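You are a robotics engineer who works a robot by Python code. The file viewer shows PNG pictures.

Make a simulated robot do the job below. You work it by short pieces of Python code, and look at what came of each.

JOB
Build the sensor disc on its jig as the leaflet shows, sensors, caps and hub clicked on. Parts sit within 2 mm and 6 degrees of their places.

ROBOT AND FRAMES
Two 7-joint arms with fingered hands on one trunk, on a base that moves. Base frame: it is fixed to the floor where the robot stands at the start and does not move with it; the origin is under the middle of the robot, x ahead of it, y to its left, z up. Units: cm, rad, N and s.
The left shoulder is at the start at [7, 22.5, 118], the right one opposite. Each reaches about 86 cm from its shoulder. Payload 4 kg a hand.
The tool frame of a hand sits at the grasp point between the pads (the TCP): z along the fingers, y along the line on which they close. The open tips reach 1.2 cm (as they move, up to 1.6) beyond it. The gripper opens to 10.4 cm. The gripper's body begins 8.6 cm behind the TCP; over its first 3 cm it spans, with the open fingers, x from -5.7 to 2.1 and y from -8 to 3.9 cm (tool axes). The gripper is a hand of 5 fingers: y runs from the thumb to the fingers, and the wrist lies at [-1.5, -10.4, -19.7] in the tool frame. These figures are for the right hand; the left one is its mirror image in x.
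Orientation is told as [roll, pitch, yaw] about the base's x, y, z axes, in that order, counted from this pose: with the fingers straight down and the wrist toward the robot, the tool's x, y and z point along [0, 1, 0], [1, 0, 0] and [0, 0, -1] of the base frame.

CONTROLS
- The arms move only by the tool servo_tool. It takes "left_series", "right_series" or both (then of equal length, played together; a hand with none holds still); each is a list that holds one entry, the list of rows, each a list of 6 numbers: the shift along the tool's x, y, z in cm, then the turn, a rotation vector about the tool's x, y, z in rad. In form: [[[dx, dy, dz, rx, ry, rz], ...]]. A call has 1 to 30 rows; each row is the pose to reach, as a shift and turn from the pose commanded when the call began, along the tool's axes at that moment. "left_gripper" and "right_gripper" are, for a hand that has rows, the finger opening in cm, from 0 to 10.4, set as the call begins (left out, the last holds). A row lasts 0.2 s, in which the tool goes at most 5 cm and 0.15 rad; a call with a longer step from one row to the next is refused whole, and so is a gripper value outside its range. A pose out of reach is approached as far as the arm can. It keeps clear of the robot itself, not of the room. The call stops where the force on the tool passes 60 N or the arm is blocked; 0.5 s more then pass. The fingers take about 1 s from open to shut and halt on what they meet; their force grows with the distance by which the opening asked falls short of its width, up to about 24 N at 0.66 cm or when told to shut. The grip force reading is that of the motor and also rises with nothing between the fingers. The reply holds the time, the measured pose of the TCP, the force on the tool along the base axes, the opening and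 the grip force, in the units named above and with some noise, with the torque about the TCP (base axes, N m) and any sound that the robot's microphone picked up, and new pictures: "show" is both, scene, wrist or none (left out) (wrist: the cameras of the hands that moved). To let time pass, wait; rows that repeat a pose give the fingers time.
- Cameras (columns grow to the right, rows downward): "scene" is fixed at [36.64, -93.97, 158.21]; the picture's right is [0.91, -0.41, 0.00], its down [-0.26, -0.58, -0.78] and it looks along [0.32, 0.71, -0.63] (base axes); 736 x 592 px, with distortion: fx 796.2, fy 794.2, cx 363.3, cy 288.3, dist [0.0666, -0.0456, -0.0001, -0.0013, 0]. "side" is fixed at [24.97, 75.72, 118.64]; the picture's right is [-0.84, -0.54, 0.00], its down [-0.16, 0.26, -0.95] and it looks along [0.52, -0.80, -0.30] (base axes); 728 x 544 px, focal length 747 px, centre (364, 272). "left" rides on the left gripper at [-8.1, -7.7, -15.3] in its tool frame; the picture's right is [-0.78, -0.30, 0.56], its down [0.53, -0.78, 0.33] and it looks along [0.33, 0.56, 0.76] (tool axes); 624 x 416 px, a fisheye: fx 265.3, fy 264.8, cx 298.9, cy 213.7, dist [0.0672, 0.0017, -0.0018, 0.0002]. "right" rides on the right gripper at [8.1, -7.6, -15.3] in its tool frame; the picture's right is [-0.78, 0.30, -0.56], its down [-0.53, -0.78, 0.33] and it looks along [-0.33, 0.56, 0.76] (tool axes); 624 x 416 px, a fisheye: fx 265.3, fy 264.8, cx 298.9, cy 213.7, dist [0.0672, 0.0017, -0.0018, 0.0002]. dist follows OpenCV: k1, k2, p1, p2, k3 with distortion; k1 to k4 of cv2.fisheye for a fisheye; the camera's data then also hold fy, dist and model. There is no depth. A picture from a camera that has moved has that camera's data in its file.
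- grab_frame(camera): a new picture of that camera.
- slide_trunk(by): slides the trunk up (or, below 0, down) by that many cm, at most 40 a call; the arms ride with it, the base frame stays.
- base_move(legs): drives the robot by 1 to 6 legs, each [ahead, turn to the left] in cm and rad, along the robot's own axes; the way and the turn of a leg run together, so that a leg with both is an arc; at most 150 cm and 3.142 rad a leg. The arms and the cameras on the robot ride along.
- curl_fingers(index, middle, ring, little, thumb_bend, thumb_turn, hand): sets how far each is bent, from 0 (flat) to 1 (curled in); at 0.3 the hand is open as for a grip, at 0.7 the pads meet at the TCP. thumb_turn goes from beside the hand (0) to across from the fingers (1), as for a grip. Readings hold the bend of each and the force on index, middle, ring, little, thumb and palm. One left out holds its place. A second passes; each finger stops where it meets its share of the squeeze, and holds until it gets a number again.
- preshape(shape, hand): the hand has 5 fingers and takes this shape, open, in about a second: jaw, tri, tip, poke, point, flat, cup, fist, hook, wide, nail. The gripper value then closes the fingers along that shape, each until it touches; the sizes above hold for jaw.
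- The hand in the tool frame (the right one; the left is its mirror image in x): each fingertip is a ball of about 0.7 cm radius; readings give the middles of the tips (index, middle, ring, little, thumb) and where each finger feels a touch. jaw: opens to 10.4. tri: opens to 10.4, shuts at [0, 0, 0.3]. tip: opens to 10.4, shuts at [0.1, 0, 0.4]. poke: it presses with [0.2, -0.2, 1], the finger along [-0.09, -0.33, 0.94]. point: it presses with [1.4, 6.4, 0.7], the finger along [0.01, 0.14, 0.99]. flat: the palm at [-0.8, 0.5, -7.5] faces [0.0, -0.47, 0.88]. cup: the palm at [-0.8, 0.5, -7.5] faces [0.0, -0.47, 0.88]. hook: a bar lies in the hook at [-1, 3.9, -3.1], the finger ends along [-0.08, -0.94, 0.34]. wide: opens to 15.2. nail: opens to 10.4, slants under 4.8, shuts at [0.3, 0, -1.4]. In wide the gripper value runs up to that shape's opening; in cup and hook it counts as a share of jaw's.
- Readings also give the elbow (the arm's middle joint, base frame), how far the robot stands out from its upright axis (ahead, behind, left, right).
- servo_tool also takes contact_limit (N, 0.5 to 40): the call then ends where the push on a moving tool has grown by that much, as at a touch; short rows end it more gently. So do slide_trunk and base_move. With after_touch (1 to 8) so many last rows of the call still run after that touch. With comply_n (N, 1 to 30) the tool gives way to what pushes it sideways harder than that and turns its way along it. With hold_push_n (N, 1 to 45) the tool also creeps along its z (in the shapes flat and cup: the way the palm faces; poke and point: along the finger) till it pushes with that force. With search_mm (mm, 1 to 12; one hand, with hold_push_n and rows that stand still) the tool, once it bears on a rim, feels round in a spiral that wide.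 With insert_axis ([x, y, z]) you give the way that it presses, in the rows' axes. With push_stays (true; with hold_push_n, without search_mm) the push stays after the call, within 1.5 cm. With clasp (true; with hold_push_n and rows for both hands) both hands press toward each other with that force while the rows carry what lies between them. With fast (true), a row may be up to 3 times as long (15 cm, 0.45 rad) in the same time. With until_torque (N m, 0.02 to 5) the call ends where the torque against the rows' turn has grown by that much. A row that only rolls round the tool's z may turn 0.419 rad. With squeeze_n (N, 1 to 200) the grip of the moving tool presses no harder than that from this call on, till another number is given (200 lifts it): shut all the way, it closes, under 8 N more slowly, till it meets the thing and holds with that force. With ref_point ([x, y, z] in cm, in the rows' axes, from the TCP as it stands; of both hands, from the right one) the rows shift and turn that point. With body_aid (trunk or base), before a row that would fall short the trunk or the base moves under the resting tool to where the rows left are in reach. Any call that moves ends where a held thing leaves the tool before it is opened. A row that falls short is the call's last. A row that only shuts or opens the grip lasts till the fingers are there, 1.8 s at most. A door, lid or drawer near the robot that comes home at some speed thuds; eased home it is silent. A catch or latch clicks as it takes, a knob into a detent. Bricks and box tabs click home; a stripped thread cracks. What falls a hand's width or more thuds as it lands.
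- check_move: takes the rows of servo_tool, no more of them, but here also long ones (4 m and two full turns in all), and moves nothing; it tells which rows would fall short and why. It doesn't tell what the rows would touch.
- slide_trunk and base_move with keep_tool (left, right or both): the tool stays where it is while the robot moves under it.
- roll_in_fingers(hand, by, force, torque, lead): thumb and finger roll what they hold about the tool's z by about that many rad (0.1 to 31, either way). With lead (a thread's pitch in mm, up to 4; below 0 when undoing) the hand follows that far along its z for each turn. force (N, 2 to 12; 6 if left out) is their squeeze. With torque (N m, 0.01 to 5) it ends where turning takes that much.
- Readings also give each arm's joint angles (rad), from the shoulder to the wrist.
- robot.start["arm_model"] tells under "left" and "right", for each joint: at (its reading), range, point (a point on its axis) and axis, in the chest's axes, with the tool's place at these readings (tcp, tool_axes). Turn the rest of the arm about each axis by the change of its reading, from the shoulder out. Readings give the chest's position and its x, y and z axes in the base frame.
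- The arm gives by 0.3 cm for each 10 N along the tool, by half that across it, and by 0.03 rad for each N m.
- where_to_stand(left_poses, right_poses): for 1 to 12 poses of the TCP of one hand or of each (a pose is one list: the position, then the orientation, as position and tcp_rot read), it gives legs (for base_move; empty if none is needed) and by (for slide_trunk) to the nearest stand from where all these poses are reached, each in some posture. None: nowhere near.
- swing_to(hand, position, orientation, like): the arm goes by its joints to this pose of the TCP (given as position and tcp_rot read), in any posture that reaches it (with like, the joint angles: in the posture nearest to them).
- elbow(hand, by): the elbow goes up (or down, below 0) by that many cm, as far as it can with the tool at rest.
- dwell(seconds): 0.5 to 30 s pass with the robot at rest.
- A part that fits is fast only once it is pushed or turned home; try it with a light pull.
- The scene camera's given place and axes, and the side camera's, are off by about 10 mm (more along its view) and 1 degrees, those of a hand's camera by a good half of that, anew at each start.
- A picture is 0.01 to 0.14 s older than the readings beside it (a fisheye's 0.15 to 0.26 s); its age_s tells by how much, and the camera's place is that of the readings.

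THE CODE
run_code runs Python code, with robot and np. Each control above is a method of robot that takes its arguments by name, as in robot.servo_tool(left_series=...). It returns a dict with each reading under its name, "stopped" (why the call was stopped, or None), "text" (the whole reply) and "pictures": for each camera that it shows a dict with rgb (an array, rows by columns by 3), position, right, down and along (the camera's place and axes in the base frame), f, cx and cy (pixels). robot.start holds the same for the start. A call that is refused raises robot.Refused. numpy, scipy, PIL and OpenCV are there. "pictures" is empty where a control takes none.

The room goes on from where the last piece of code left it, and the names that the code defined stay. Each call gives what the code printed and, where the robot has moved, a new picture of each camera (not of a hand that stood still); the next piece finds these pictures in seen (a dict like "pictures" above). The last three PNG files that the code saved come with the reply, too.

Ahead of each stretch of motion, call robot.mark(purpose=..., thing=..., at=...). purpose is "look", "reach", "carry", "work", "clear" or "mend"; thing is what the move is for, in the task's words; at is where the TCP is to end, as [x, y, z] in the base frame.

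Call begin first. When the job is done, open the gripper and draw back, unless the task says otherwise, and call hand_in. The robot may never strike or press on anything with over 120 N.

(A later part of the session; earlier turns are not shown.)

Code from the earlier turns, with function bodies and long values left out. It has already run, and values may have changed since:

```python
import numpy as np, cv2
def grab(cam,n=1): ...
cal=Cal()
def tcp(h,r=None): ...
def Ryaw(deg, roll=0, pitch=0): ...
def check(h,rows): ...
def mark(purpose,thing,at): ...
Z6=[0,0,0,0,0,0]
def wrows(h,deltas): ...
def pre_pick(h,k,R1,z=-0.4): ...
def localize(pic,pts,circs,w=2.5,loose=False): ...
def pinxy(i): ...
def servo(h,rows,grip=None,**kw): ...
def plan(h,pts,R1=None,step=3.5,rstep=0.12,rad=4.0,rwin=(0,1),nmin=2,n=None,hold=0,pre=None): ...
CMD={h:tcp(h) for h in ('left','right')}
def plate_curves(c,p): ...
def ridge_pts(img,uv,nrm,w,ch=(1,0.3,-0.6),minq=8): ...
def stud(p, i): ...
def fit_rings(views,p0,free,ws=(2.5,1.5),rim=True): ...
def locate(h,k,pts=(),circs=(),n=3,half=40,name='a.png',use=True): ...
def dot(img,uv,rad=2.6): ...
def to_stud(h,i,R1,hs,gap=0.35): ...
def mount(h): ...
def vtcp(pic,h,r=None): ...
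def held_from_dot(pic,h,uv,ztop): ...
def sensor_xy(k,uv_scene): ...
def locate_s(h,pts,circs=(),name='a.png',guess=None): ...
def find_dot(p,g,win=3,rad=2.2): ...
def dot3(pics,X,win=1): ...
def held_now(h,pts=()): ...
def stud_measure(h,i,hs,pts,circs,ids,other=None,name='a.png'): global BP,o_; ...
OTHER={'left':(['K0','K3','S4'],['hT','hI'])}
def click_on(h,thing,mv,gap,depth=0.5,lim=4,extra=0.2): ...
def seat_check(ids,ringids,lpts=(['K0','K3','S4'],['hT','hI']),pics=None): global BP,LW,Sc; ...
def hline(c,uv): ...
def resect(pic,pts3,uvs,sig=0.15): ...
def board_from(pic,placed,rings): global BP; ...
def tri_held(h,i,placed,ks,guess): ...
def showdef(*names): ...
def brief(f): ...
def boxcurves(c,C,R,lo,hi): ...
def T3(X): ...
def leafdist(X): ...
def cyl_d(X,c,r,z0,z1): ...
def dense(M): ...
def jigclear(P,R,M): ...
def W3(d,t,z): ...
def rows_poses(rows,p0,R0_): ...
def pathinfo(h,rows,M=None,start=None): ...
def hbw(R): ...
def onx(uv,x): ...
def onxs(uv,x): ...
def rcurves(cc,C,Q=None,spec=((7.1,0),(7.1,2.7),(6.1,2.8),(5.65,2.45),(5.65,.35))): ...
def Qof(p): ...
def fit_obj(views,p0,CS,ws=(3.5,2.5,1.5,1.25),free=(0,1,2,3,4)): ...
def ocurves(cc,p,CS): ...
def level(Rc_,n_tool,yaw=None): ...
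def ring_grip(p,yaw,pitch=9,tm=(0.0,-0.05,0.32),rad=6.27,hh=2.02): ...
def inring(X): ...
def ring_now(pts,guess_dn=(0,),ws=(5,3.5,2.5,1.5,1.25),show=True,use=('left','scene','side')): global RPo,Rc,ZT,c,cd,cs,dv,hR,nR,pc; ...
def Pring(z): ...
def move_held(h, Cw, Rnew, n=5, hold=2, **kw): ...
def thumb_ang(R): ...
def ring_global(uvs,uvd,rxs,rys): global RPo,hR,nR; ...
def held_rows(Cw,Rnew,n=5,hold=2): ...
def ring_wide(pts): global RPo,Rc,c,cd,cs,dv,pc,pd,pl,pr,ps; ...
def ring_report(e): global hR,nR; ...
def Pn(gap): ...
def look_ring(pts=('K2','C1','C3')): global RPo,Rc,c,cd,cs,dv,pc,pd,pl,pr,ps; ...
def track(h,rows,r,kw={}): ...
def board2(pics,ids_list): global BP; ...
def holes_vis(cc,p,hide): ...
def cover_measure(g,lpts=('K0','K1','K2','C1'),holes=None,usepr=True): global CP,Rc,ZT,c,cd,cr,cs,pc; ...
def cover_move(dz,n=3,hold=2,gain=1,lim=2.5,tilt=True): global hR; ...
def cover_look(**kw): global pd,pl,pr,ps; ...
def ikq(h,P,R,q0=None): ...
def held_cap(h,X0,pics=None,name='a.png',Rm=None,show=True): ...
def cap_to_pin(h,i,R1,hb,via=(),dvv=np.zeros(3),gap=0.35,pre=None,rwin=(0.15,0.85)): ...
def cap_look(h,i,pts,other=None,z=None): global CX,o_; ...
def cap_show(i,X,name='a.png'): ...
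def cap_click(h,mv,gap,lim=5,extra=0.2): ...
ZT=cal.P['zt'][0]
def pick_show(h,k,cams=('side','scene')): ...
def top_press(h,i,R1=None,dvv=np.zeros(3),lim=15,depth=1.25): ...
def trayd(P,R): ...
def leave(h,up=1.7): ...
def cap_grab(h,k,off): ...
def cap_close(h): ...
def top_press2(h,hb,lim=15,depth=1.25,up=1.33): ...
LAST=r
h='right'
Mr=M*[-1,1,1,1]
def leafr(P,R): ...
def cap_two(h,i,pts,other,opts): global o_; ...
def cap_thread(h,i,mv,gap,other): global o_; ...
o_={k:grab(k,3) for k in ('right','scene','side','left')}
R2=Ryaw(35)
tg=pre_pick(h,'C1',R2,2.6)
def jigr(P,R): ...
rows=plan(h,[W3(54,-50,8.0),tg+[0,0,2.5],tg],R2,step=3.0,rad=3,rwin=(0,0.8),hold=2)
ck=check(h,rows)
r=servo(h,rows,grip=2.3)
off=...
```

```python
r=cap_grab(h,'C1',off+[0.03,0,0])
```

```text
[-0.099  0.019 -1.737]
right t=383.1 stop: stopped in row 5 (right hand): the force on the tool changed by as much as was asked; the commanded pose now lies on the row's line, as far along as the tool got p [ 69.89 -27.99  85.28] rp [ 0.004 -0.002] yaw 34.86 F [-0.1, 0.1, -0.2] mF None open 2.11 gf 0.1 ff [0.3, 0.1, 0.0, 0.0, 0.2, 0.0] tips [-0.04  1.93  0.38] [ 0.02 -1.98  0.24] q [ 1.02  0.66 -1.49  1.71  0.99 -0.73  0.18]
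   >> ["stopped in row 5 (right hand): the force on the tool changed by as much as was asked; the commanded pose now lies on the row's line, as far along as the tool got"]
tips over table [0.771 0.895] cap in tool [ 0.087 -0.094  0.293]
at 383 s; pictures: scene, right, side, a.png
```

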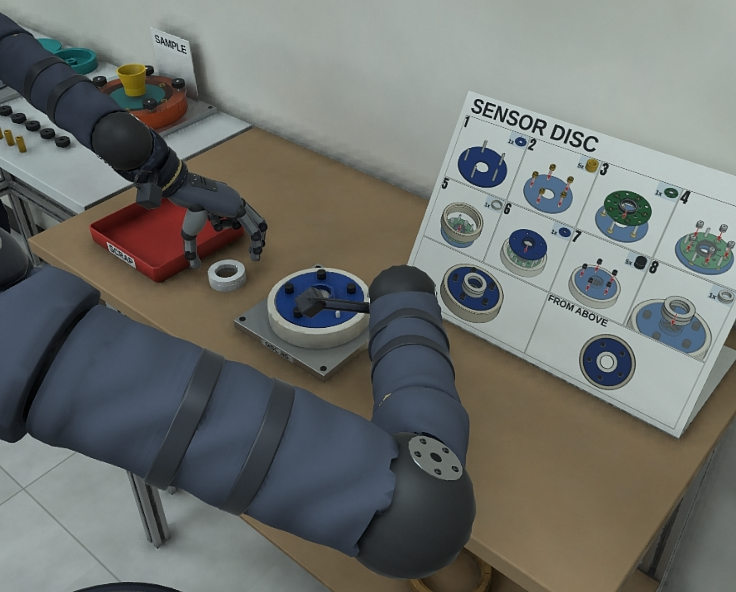

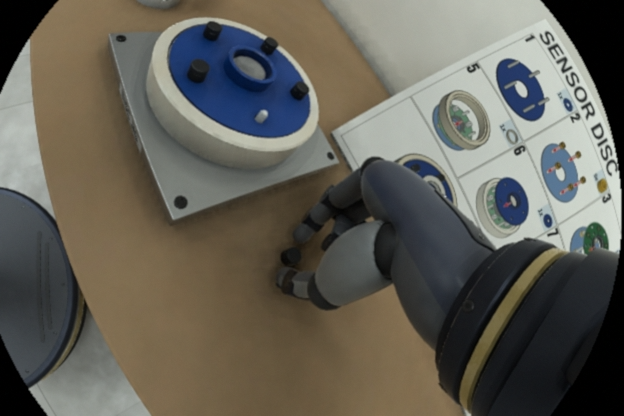

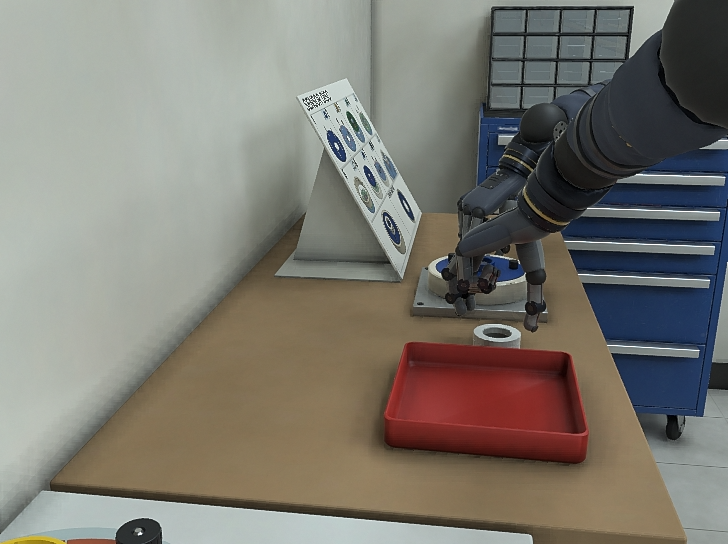

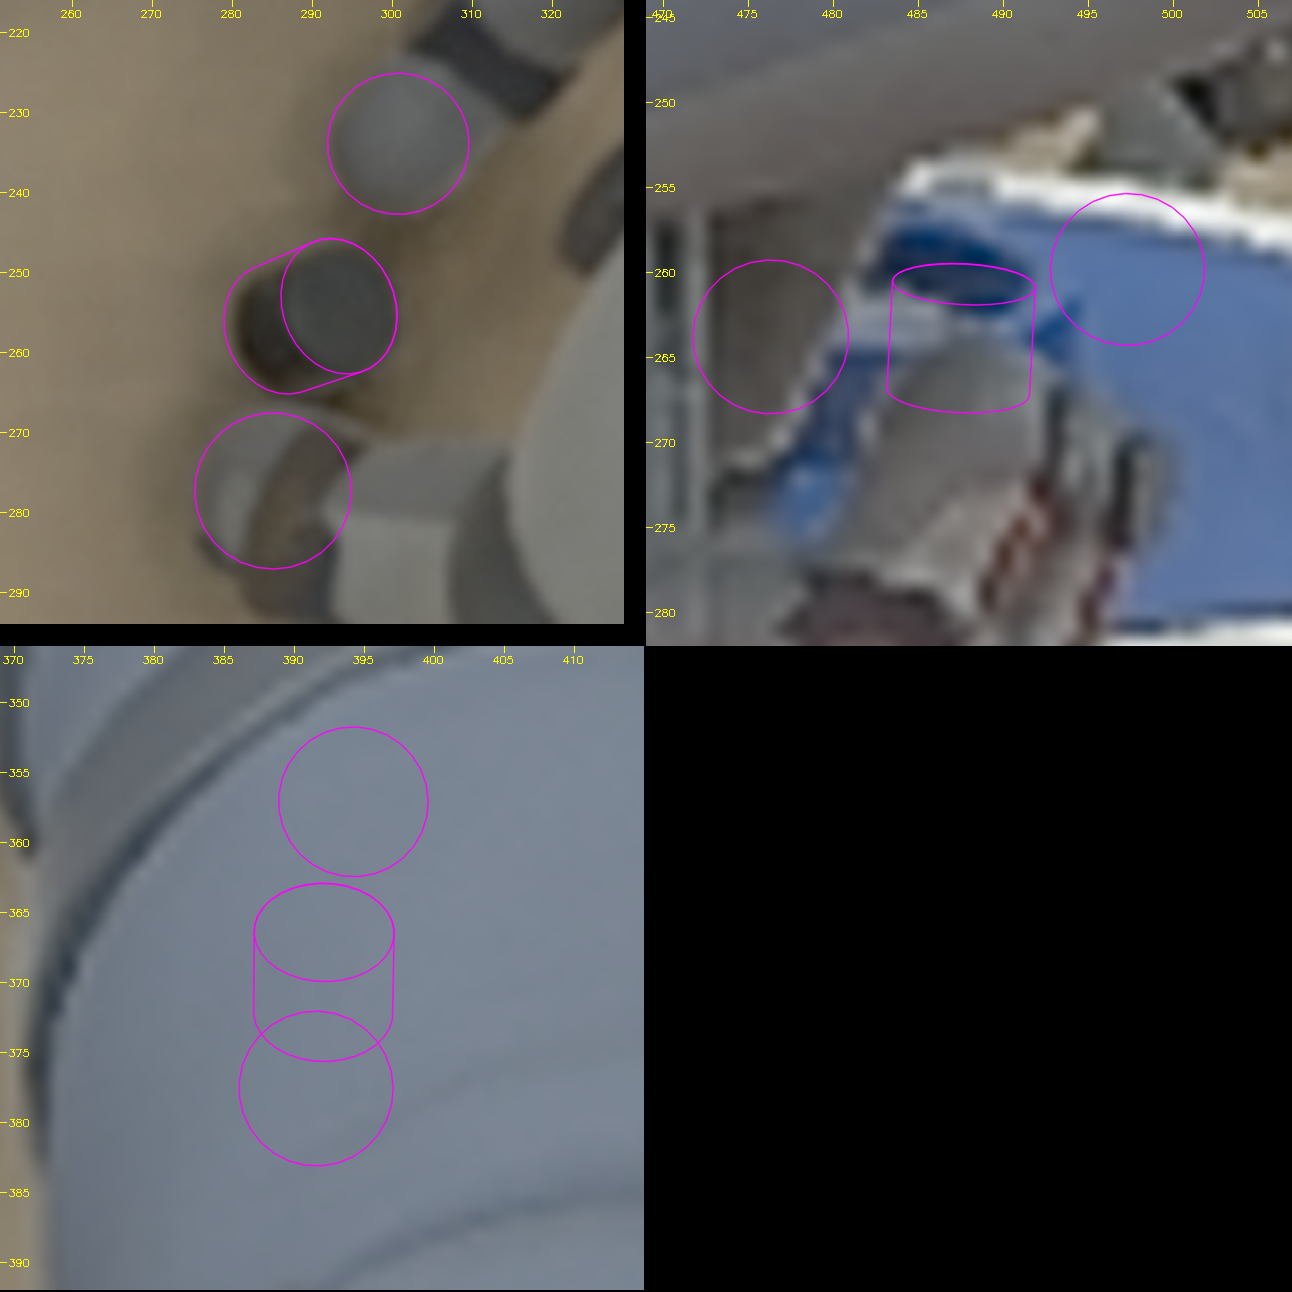

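```python
def cap_close(h):
    r=servo(h,[Z6]*2,grip=0,squeeze_n=8,hold_push_n=2.5); ff=r[h+'_finger forces']
    if min(ff[0],ff[4])<4: r=servo(h,[Z6]*2,grip=0,squeeze_n=8)
    s=1 if h=='right' else -1
    return held_cap(h,lambda pc,Rc:np.r_[(pc+Rc@[s*.08,-.05,0])[:2],cal.P['zt'][0]],name='c.png')
hb=cap_close(h); ff=LAST['right_finger forces']
assert min(ff[0],ff[4])>3 and 0.5<LAST['right_opening']<1.2 and abs(hb[0]-0.15)<0.2
R1=Ryaw(35); pre=wrows(h,[[0,0,.7],[0,0,1.8]])
via=[W3(51.6,-54,6.0),W3(51.8,-50,8.5)]
C=np.r_[pinxy(1),ZT+5.0]; tg=C+[0,0,.35]-R1@hb; hi=tg+[0,0,1.0]
rows=plan(h,via+[hi+[0,0,0.8],hi],R1,step=3.0,rad=3,rwin=(0.2,0.8),pre=pre)
cl=[jigr(P,R) for P,R in rows_poses(rows,*CMD[h])]; print(cl); print(check(h,rows)); assert min(cl)>0.8
r=cap_to_pin(h,1,R1,hb+[0.05,0.02,0.03],via=via,dvv=np.zeros(3),gap=0.35,pre=pre,rwin=(0.2,0.8))
if not r['stopped']: mv,gap=cap_two(h,1,['K0','K1','K3'],'left',['K0','K3'])
```

```text
right t=385.0 stop: None p [ 69.91 -27.95  85.27] rp [ 0.004 -0.004] yaw 34.86 F [0.8, 1.2, 2.1] mF [0.77, -0.14, 2.11] open 0.69 gf 8.2 ff [9.7, 0.0, 0.1, 0.1, 8.2, 0.0] tips [0.19 1.2  0.38] [ 0.01 -1.18  0.34] q [ 1.01  0.66 -1.49  1.7   0.99 -0.73  0.18]
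   >> ['right_touch: [[0.1, 0.78, 0.54], -, -, -, [-0.03, -0.43, 0.39]]']
cap bottom in tool [-0.028 -0.036  1.135] fit 3.7
[3.6, 3.9, 4.0, 3.8, 3.1, 2.3, 1.9, 1.1]
every row is in reach
right fingertips at the last pose, as now bent (base frame): [[66.5, -18.0, 91.2], [66.6, -19.7, 97.2], [67.8, -20.9, 98.0], [68.8, -21.5, 98.5], [65.5, -20.0, 91.3]]
right t=387.1 stop: None p [ 65.96 -19.2   91.7 ] rp [ 0.004 -0.001] yaw 34.86 F [0.9, 0.7, -0.2] mF None open 0.68 gf 8.3 ff [7.9, 0.1, 0.0, 0.0, 8.0, 0.0] tips [0.19 1.2  0.38] [ 0.01 -1.18  0.34] q [ 1.09  0.48 -1.46  1.83  0.86 -0.96  0.46]
   >> ['right_touch: [[0.09, 0.66, 0.46], -, -, -, [0.03, -0.51, 0.43]]']
   err [-0.12 -0.08  0.06]
right t=388.5 stop: None p [ 66.22 -19.01  90.62] rp [ 0.004 -0.002] yaw 34.86 F [-0.1, 0.2, 0.0] mF [-0.3, 0.07, 0.02] open 0.69 gf 7.9 ff [8.0, 0.0, 0.1, 0.0, 8.2, 0.0] tips [0.19 1.2  0.38] [ 0.21 -1.03  0.31] q [ 1.08  0.48 -1.47  1.81  0.85 -0.94  0.45]
   >> ['right_touch: [[0.09, 0.65, 0.47], -, -, -, [0.08, -0.56, 0.41]]']
   err [0.03 0.05 0.03]
109 right [-0.    -0.    -0.001 -0.002 -0.028 -0.041] K0(-0.0,0.2) K1(-0.2,-0.2) K3(0.2,0.3) 
110 left [-0.    -0.001  0.     0.072 -0.018  0.053] K0(-0.0,-0.1) K3(-0.1,-0.1) 
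right [0.056 0.117 0.382] 5.0
left [0.02  0.285 0.382] 7.1
in tool [-0.013  0.061  1.284] move [-0.183 -0.161] gap 0.23
at 389 s; pictures: scene, right, side, c.png, a.png
```

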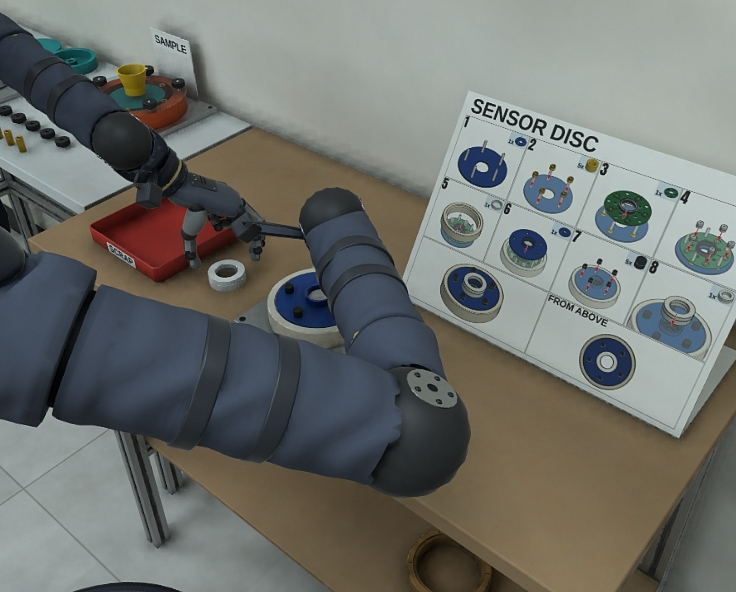

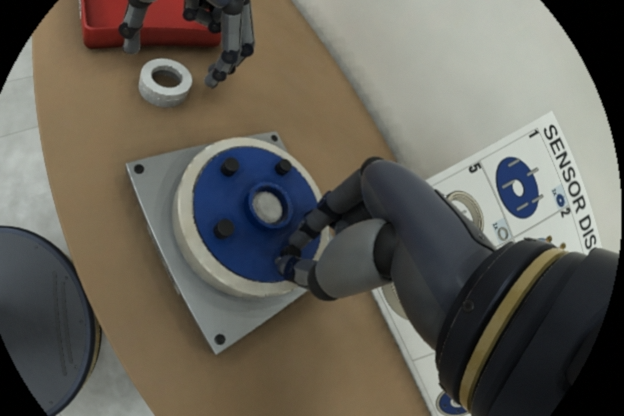

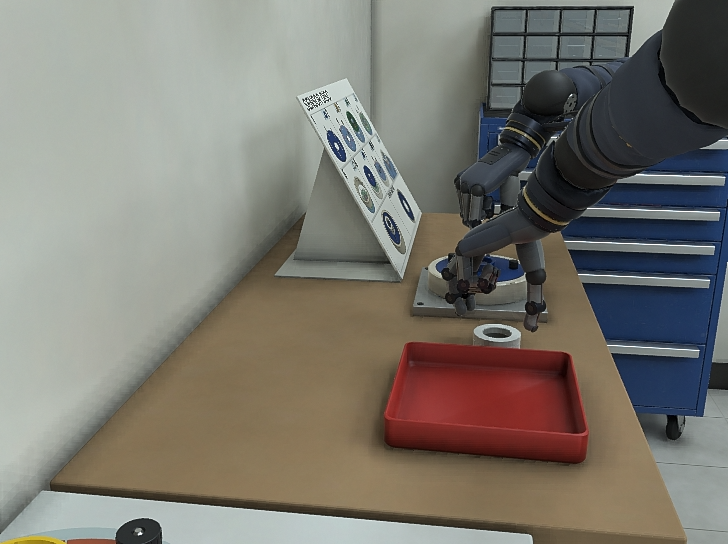

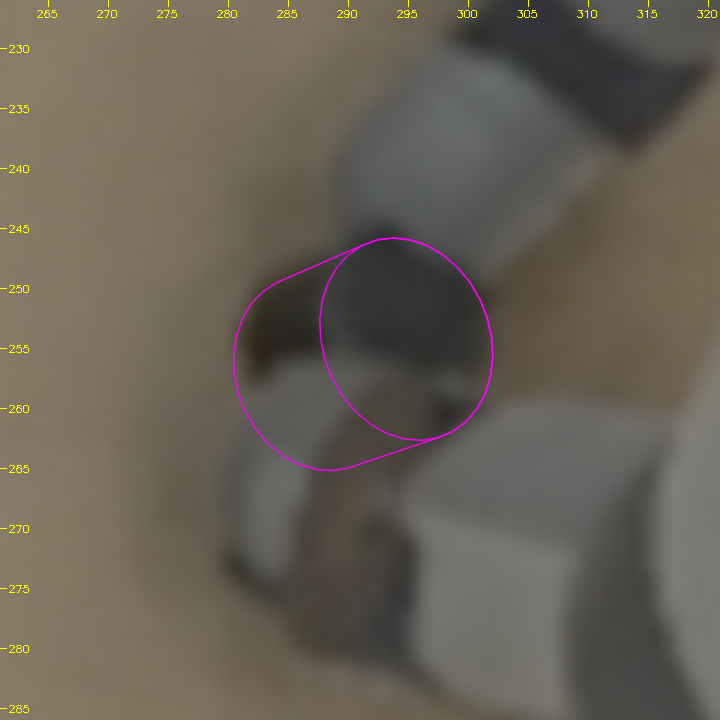

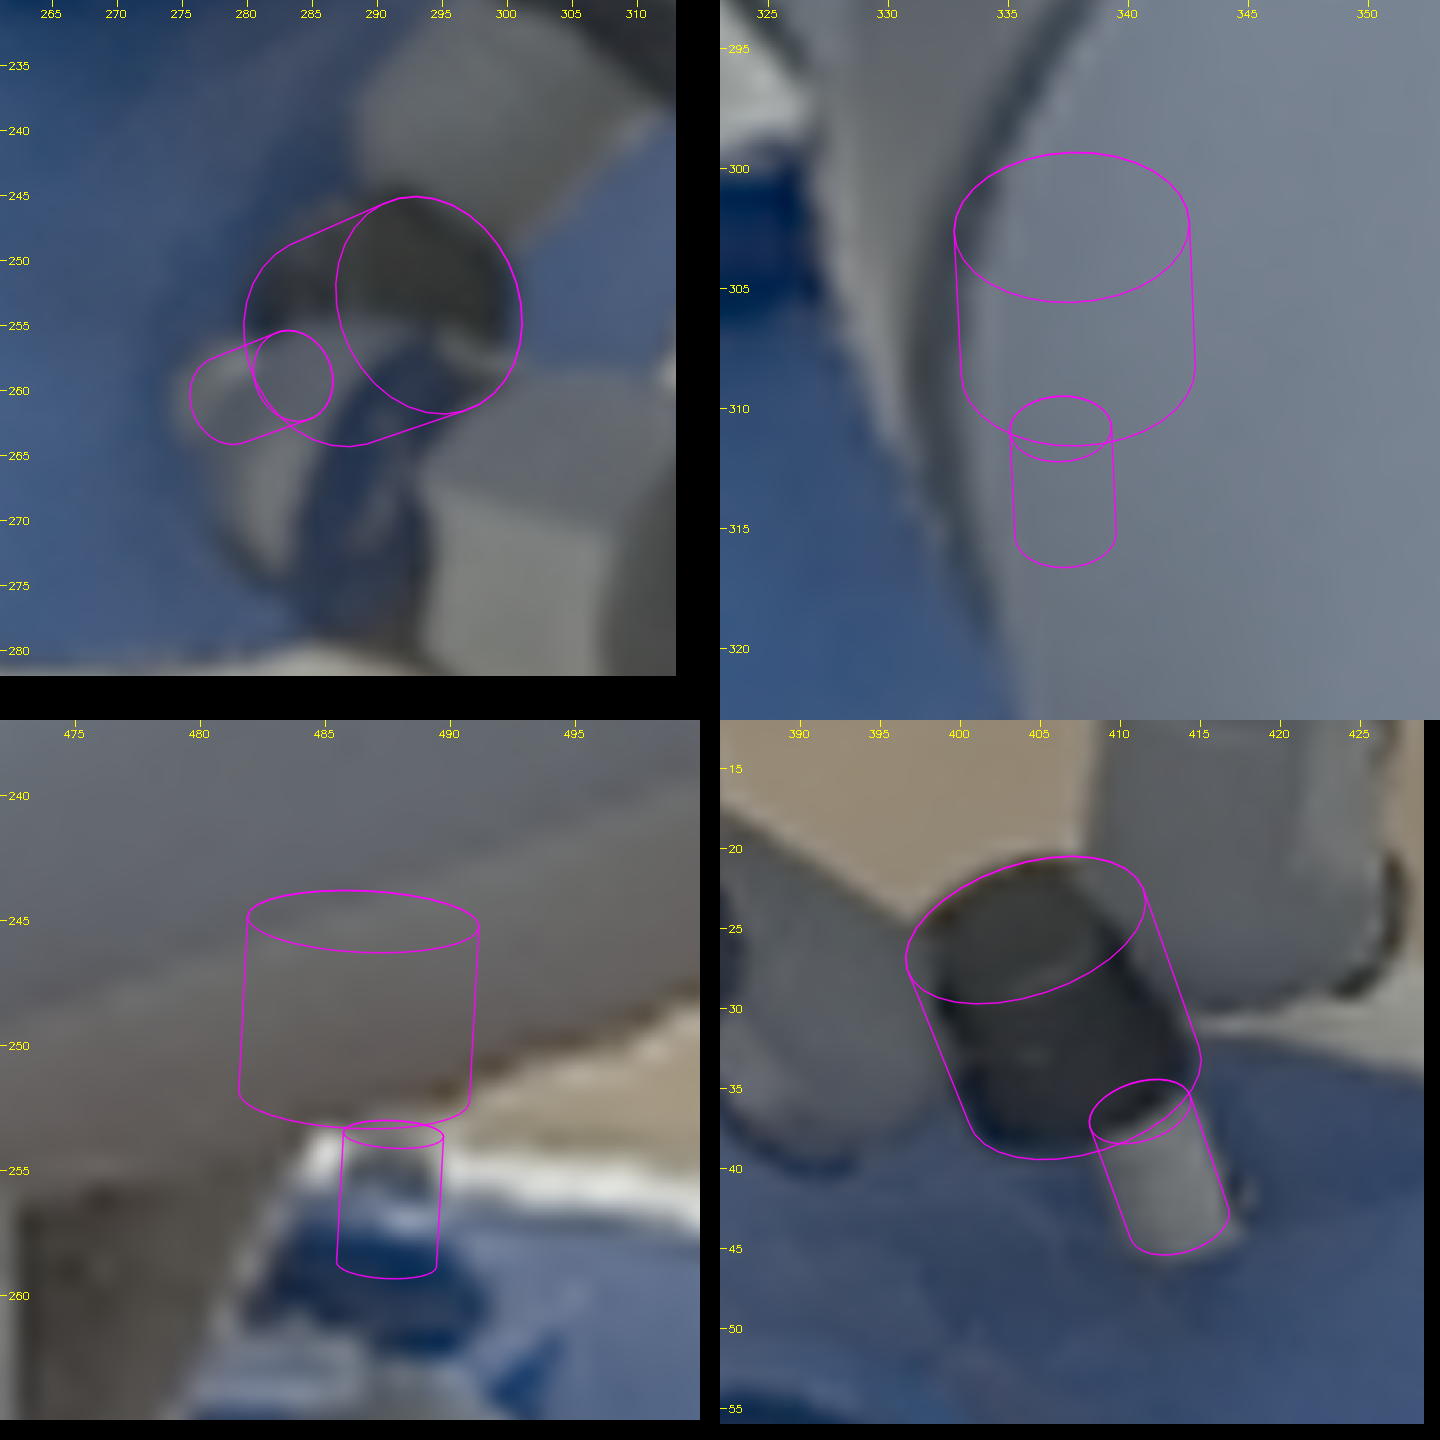

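```python
mv=np.array([-0.17,-0.17]); mark('work','cap',tcp(h)[0]+np.r_[mv,-1.0])
r=servo(h,wrows(h,[np.r_[mv*.6,-0.03],np.r_[mv,-0.06],np.r_[mv,-0.08],np.r_[mv,-0.08]]),contact_limit=2.5)
hb=np.array([0.03,0.06,1.22])
mv,gap=cap_two(h,1,['K0','K1','K3'],'left',['K0','K3'])
```

```text
right t=389.5 stop: None p [ 65.93 -19.19  90.57] rp [ 0.004 -0.002] yaw 34.86 F [0.3, -0.3, 0.4] mF None open 0.69 gf 7.5 ff [8.3, 0.0, 0.0, 0.0, 8.2, 0.0] tips [0.19 1.2  0.38] [ 0.12 -1.11  0.31] q [ 1.07  0.48 -1.47  1.81  0.84 -0.94  0.45]
   >> ['right_touch: [[0.07, 0.65, 0.5], -, -, -, [0.1, -0.47, 0.44]]']
   err [-0.09  0.03  0.05]
111 right [ 0.     0.    -0.    -0.051  0.027 -0.029] K0(-0.2,0.1) K1(-0.1,-0.6) K3(0.0,0.1) 
112 left [-0.    -0.001  0.001  0.069 -0.019  0.054] K0(-0.0,-0.1) K3(-0.1,-0.1) 
right [-0.05  -0.025  0.203] 4.2
left [-0.04   0.071  0.203] 7.1
in tool [-0.037  0.066  1.301] move [-0.031 -0.004] gap 0.12
at 390 s; pictures: scene, side, a.png
```

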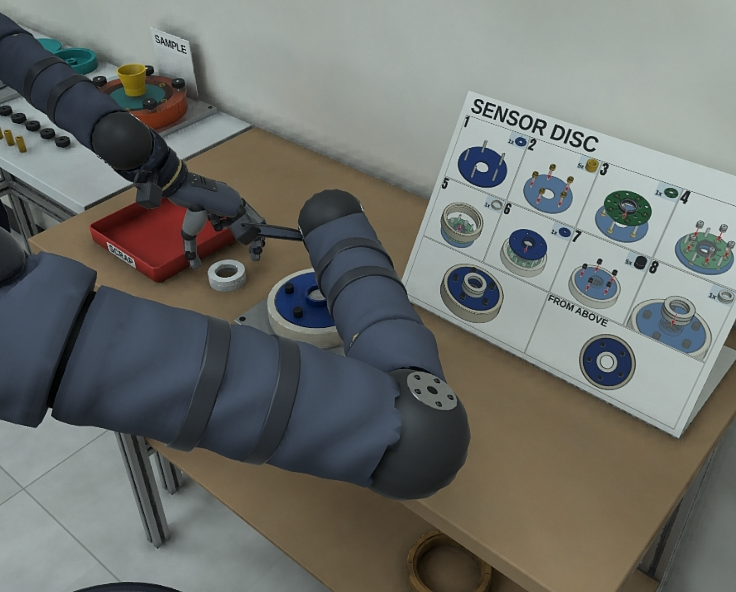

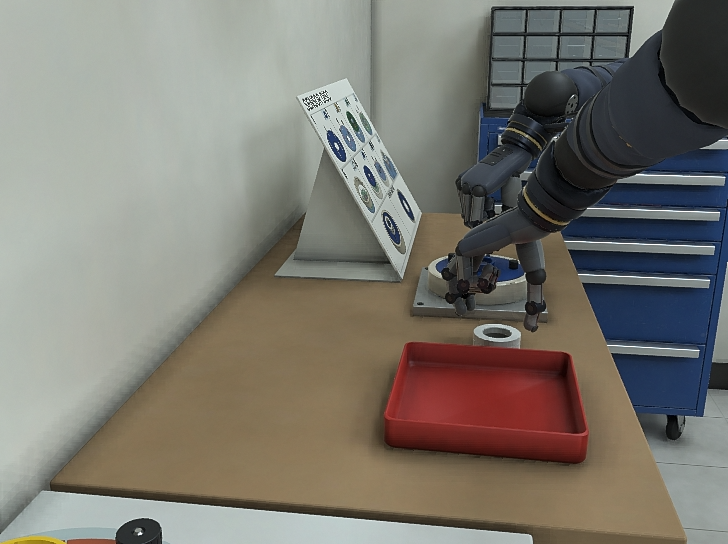

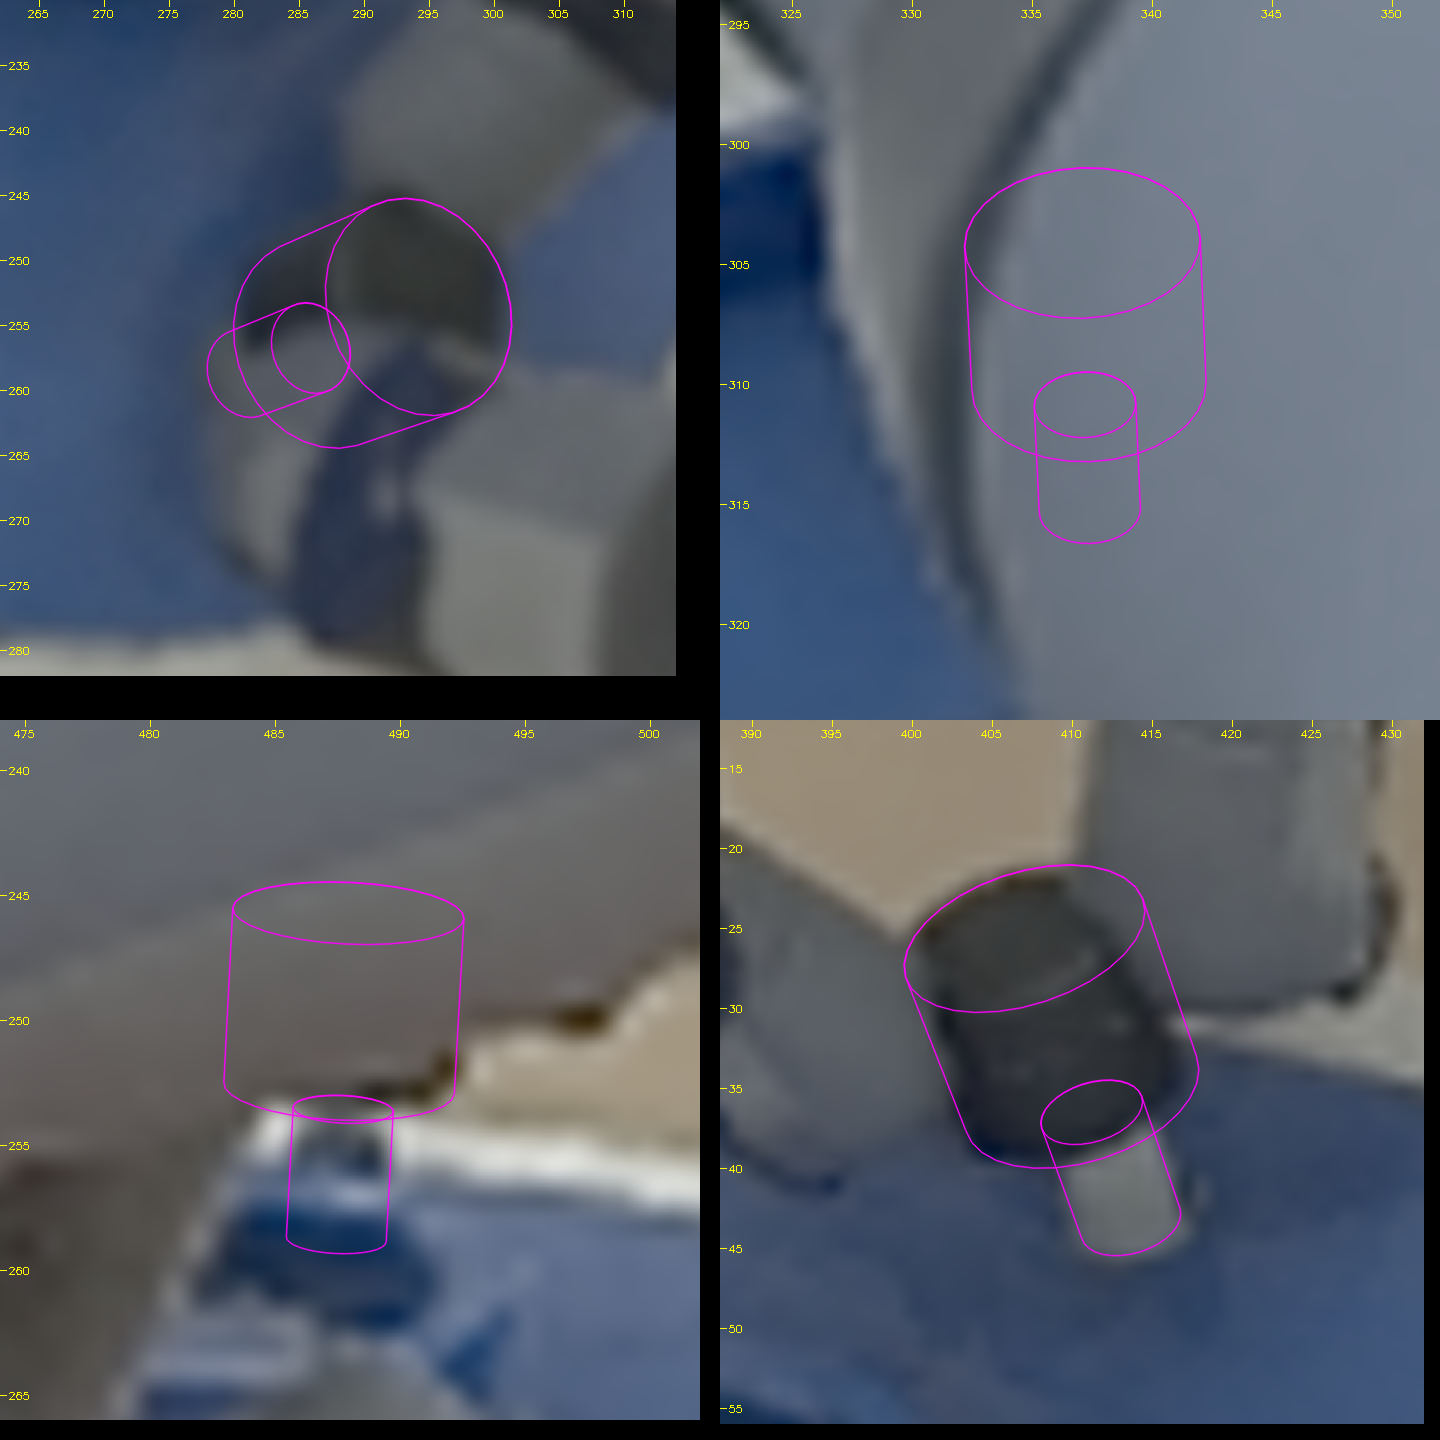

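```python
r=cap_thread(h,1,np.array([-0.035,-0.035]),0.17,'left')
```

```text
right t=391.7 stop: None p [ 66.06 -19.29  89.72] rp [ 0.004 -0.002] yaw 34.86 F [0.0, -1.6, 0.9] mF None open 0.68 gf 8.0 ff [8.1, 0.1, 0.0, 0.0, 8.6, 0.1] tips [0.19 1.2  0.38] [ 0.12 -1.11  0.31] q [ 1.06  0.48 -1.48  1.8   0.83 -0.93  0.45]
   >> ['right_touch: [[0.08, 0.71, 0.46], -, -, -, [0.12, -0.46, 0.34]]']
   err [ 0.09 -0.04  0.05]
above seat 0.09
113 left [-0.    -0.001  0.     0.072 -0.019  0.046] K0(-0.0,-0.1) K3(-0.0,-0.1)
at 392 s; pictures: scene, right, side, a.png
```

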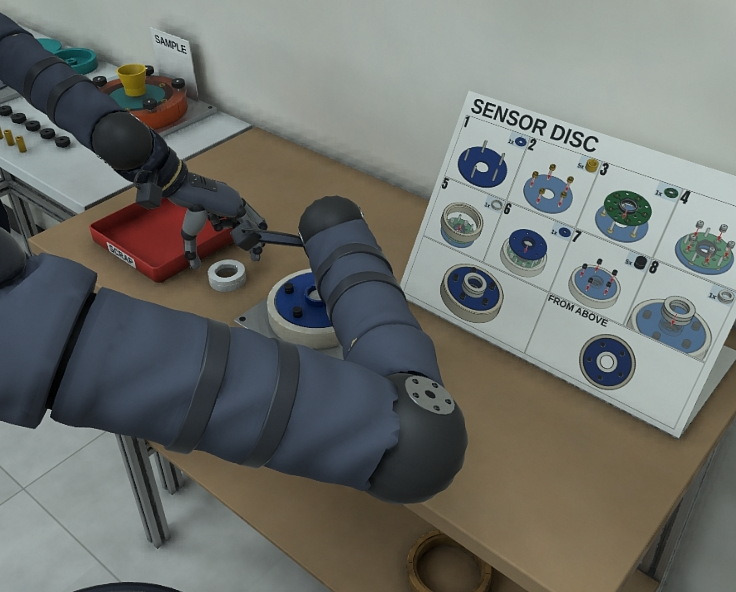

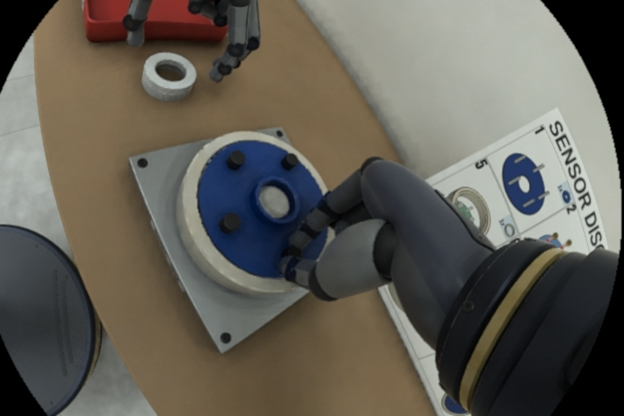

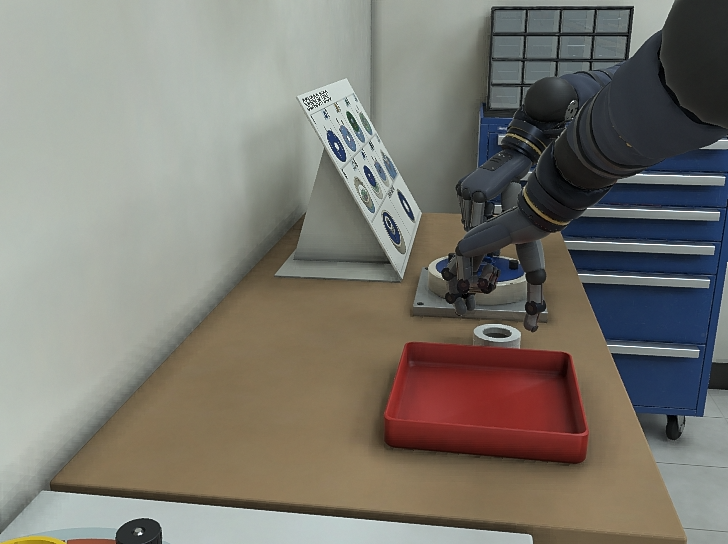

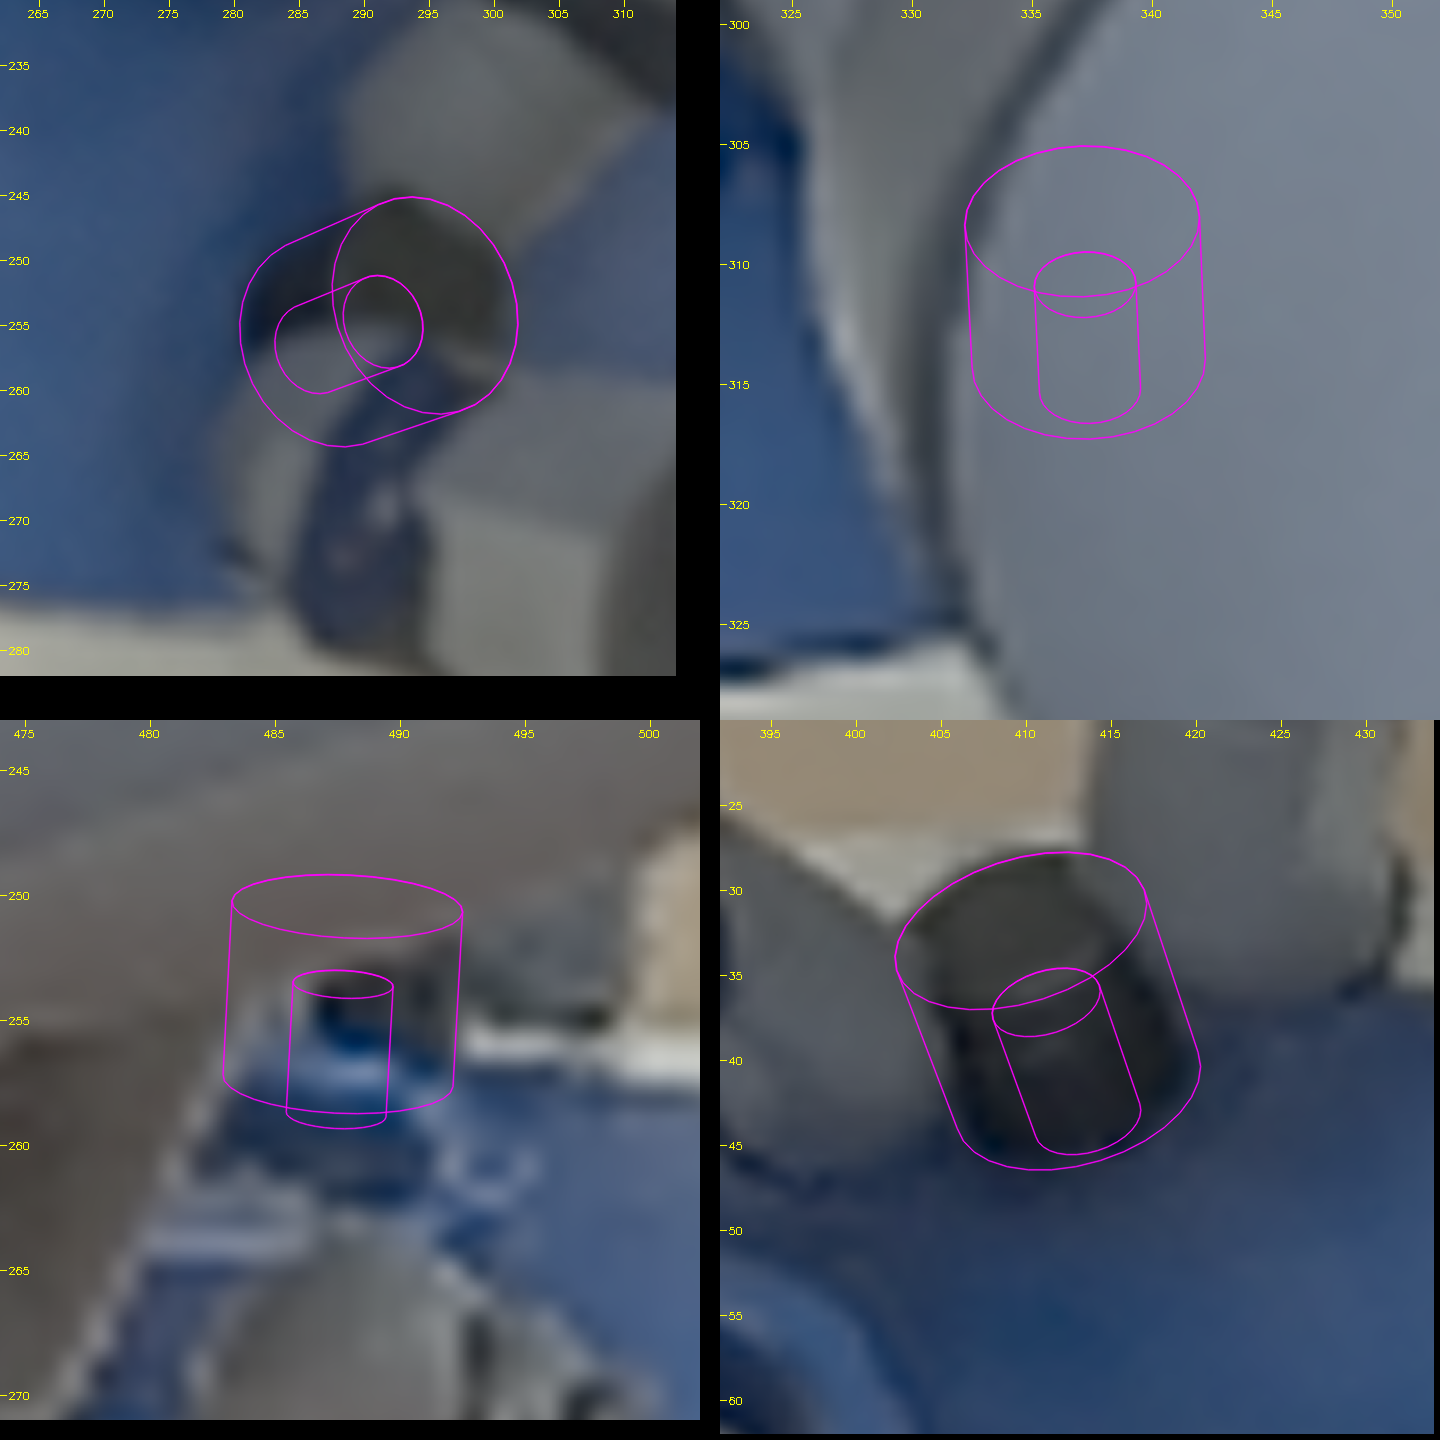

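```python
r=top_press2(h,np.array([0.05,0.1,0]),up=1.25)
o_={k:grab(k,3) for k in ('right','scene','side','left')}
cap_show(1,np.r_[pinxy(1),ZT+4.23])
```

```text
right t=393.4 stop: None p [ 66.06 -19.28  90.96] rp [ 0.003 -0.002] yaw 34.86 F [0.6, -0.8, 0.3] mF None open 1.53 gf 0.0 ff [0.0, 0.0, 0.0, 0.1, 0.0, 0.0] tips [0.18 1.52 0.4 ] [ 0.02 -1.64  0.28] q [ 1.07  0.48 -1.46  1.82  0.85 -0.96  0.46]
   err [ 0.07 -0.1   0.03]
nails over table 5.75
right t=395.8 stop: None p [ 65.88 -18.97  90.24] rp [ 0.006 -0.01 ] yaw 34.86 F [-1.9, 0.3, 11.3] mF None open 0.0 gf 9.6 ff [0.0, 0.0, 0.0, 0.0, 0.0, 0.0] tips [0.41 0.16 0.51] [-0.01 -0.51  0.19] q [ 1.06  0.48 -1.47  1.81  0.84 -0.94  0.45]
   >> ['heard: snap']
   err [-0.13  0.23  0.56]
SNAP tips over table 5.03
at 396 s; pictures: scene, right, side, a.png
```

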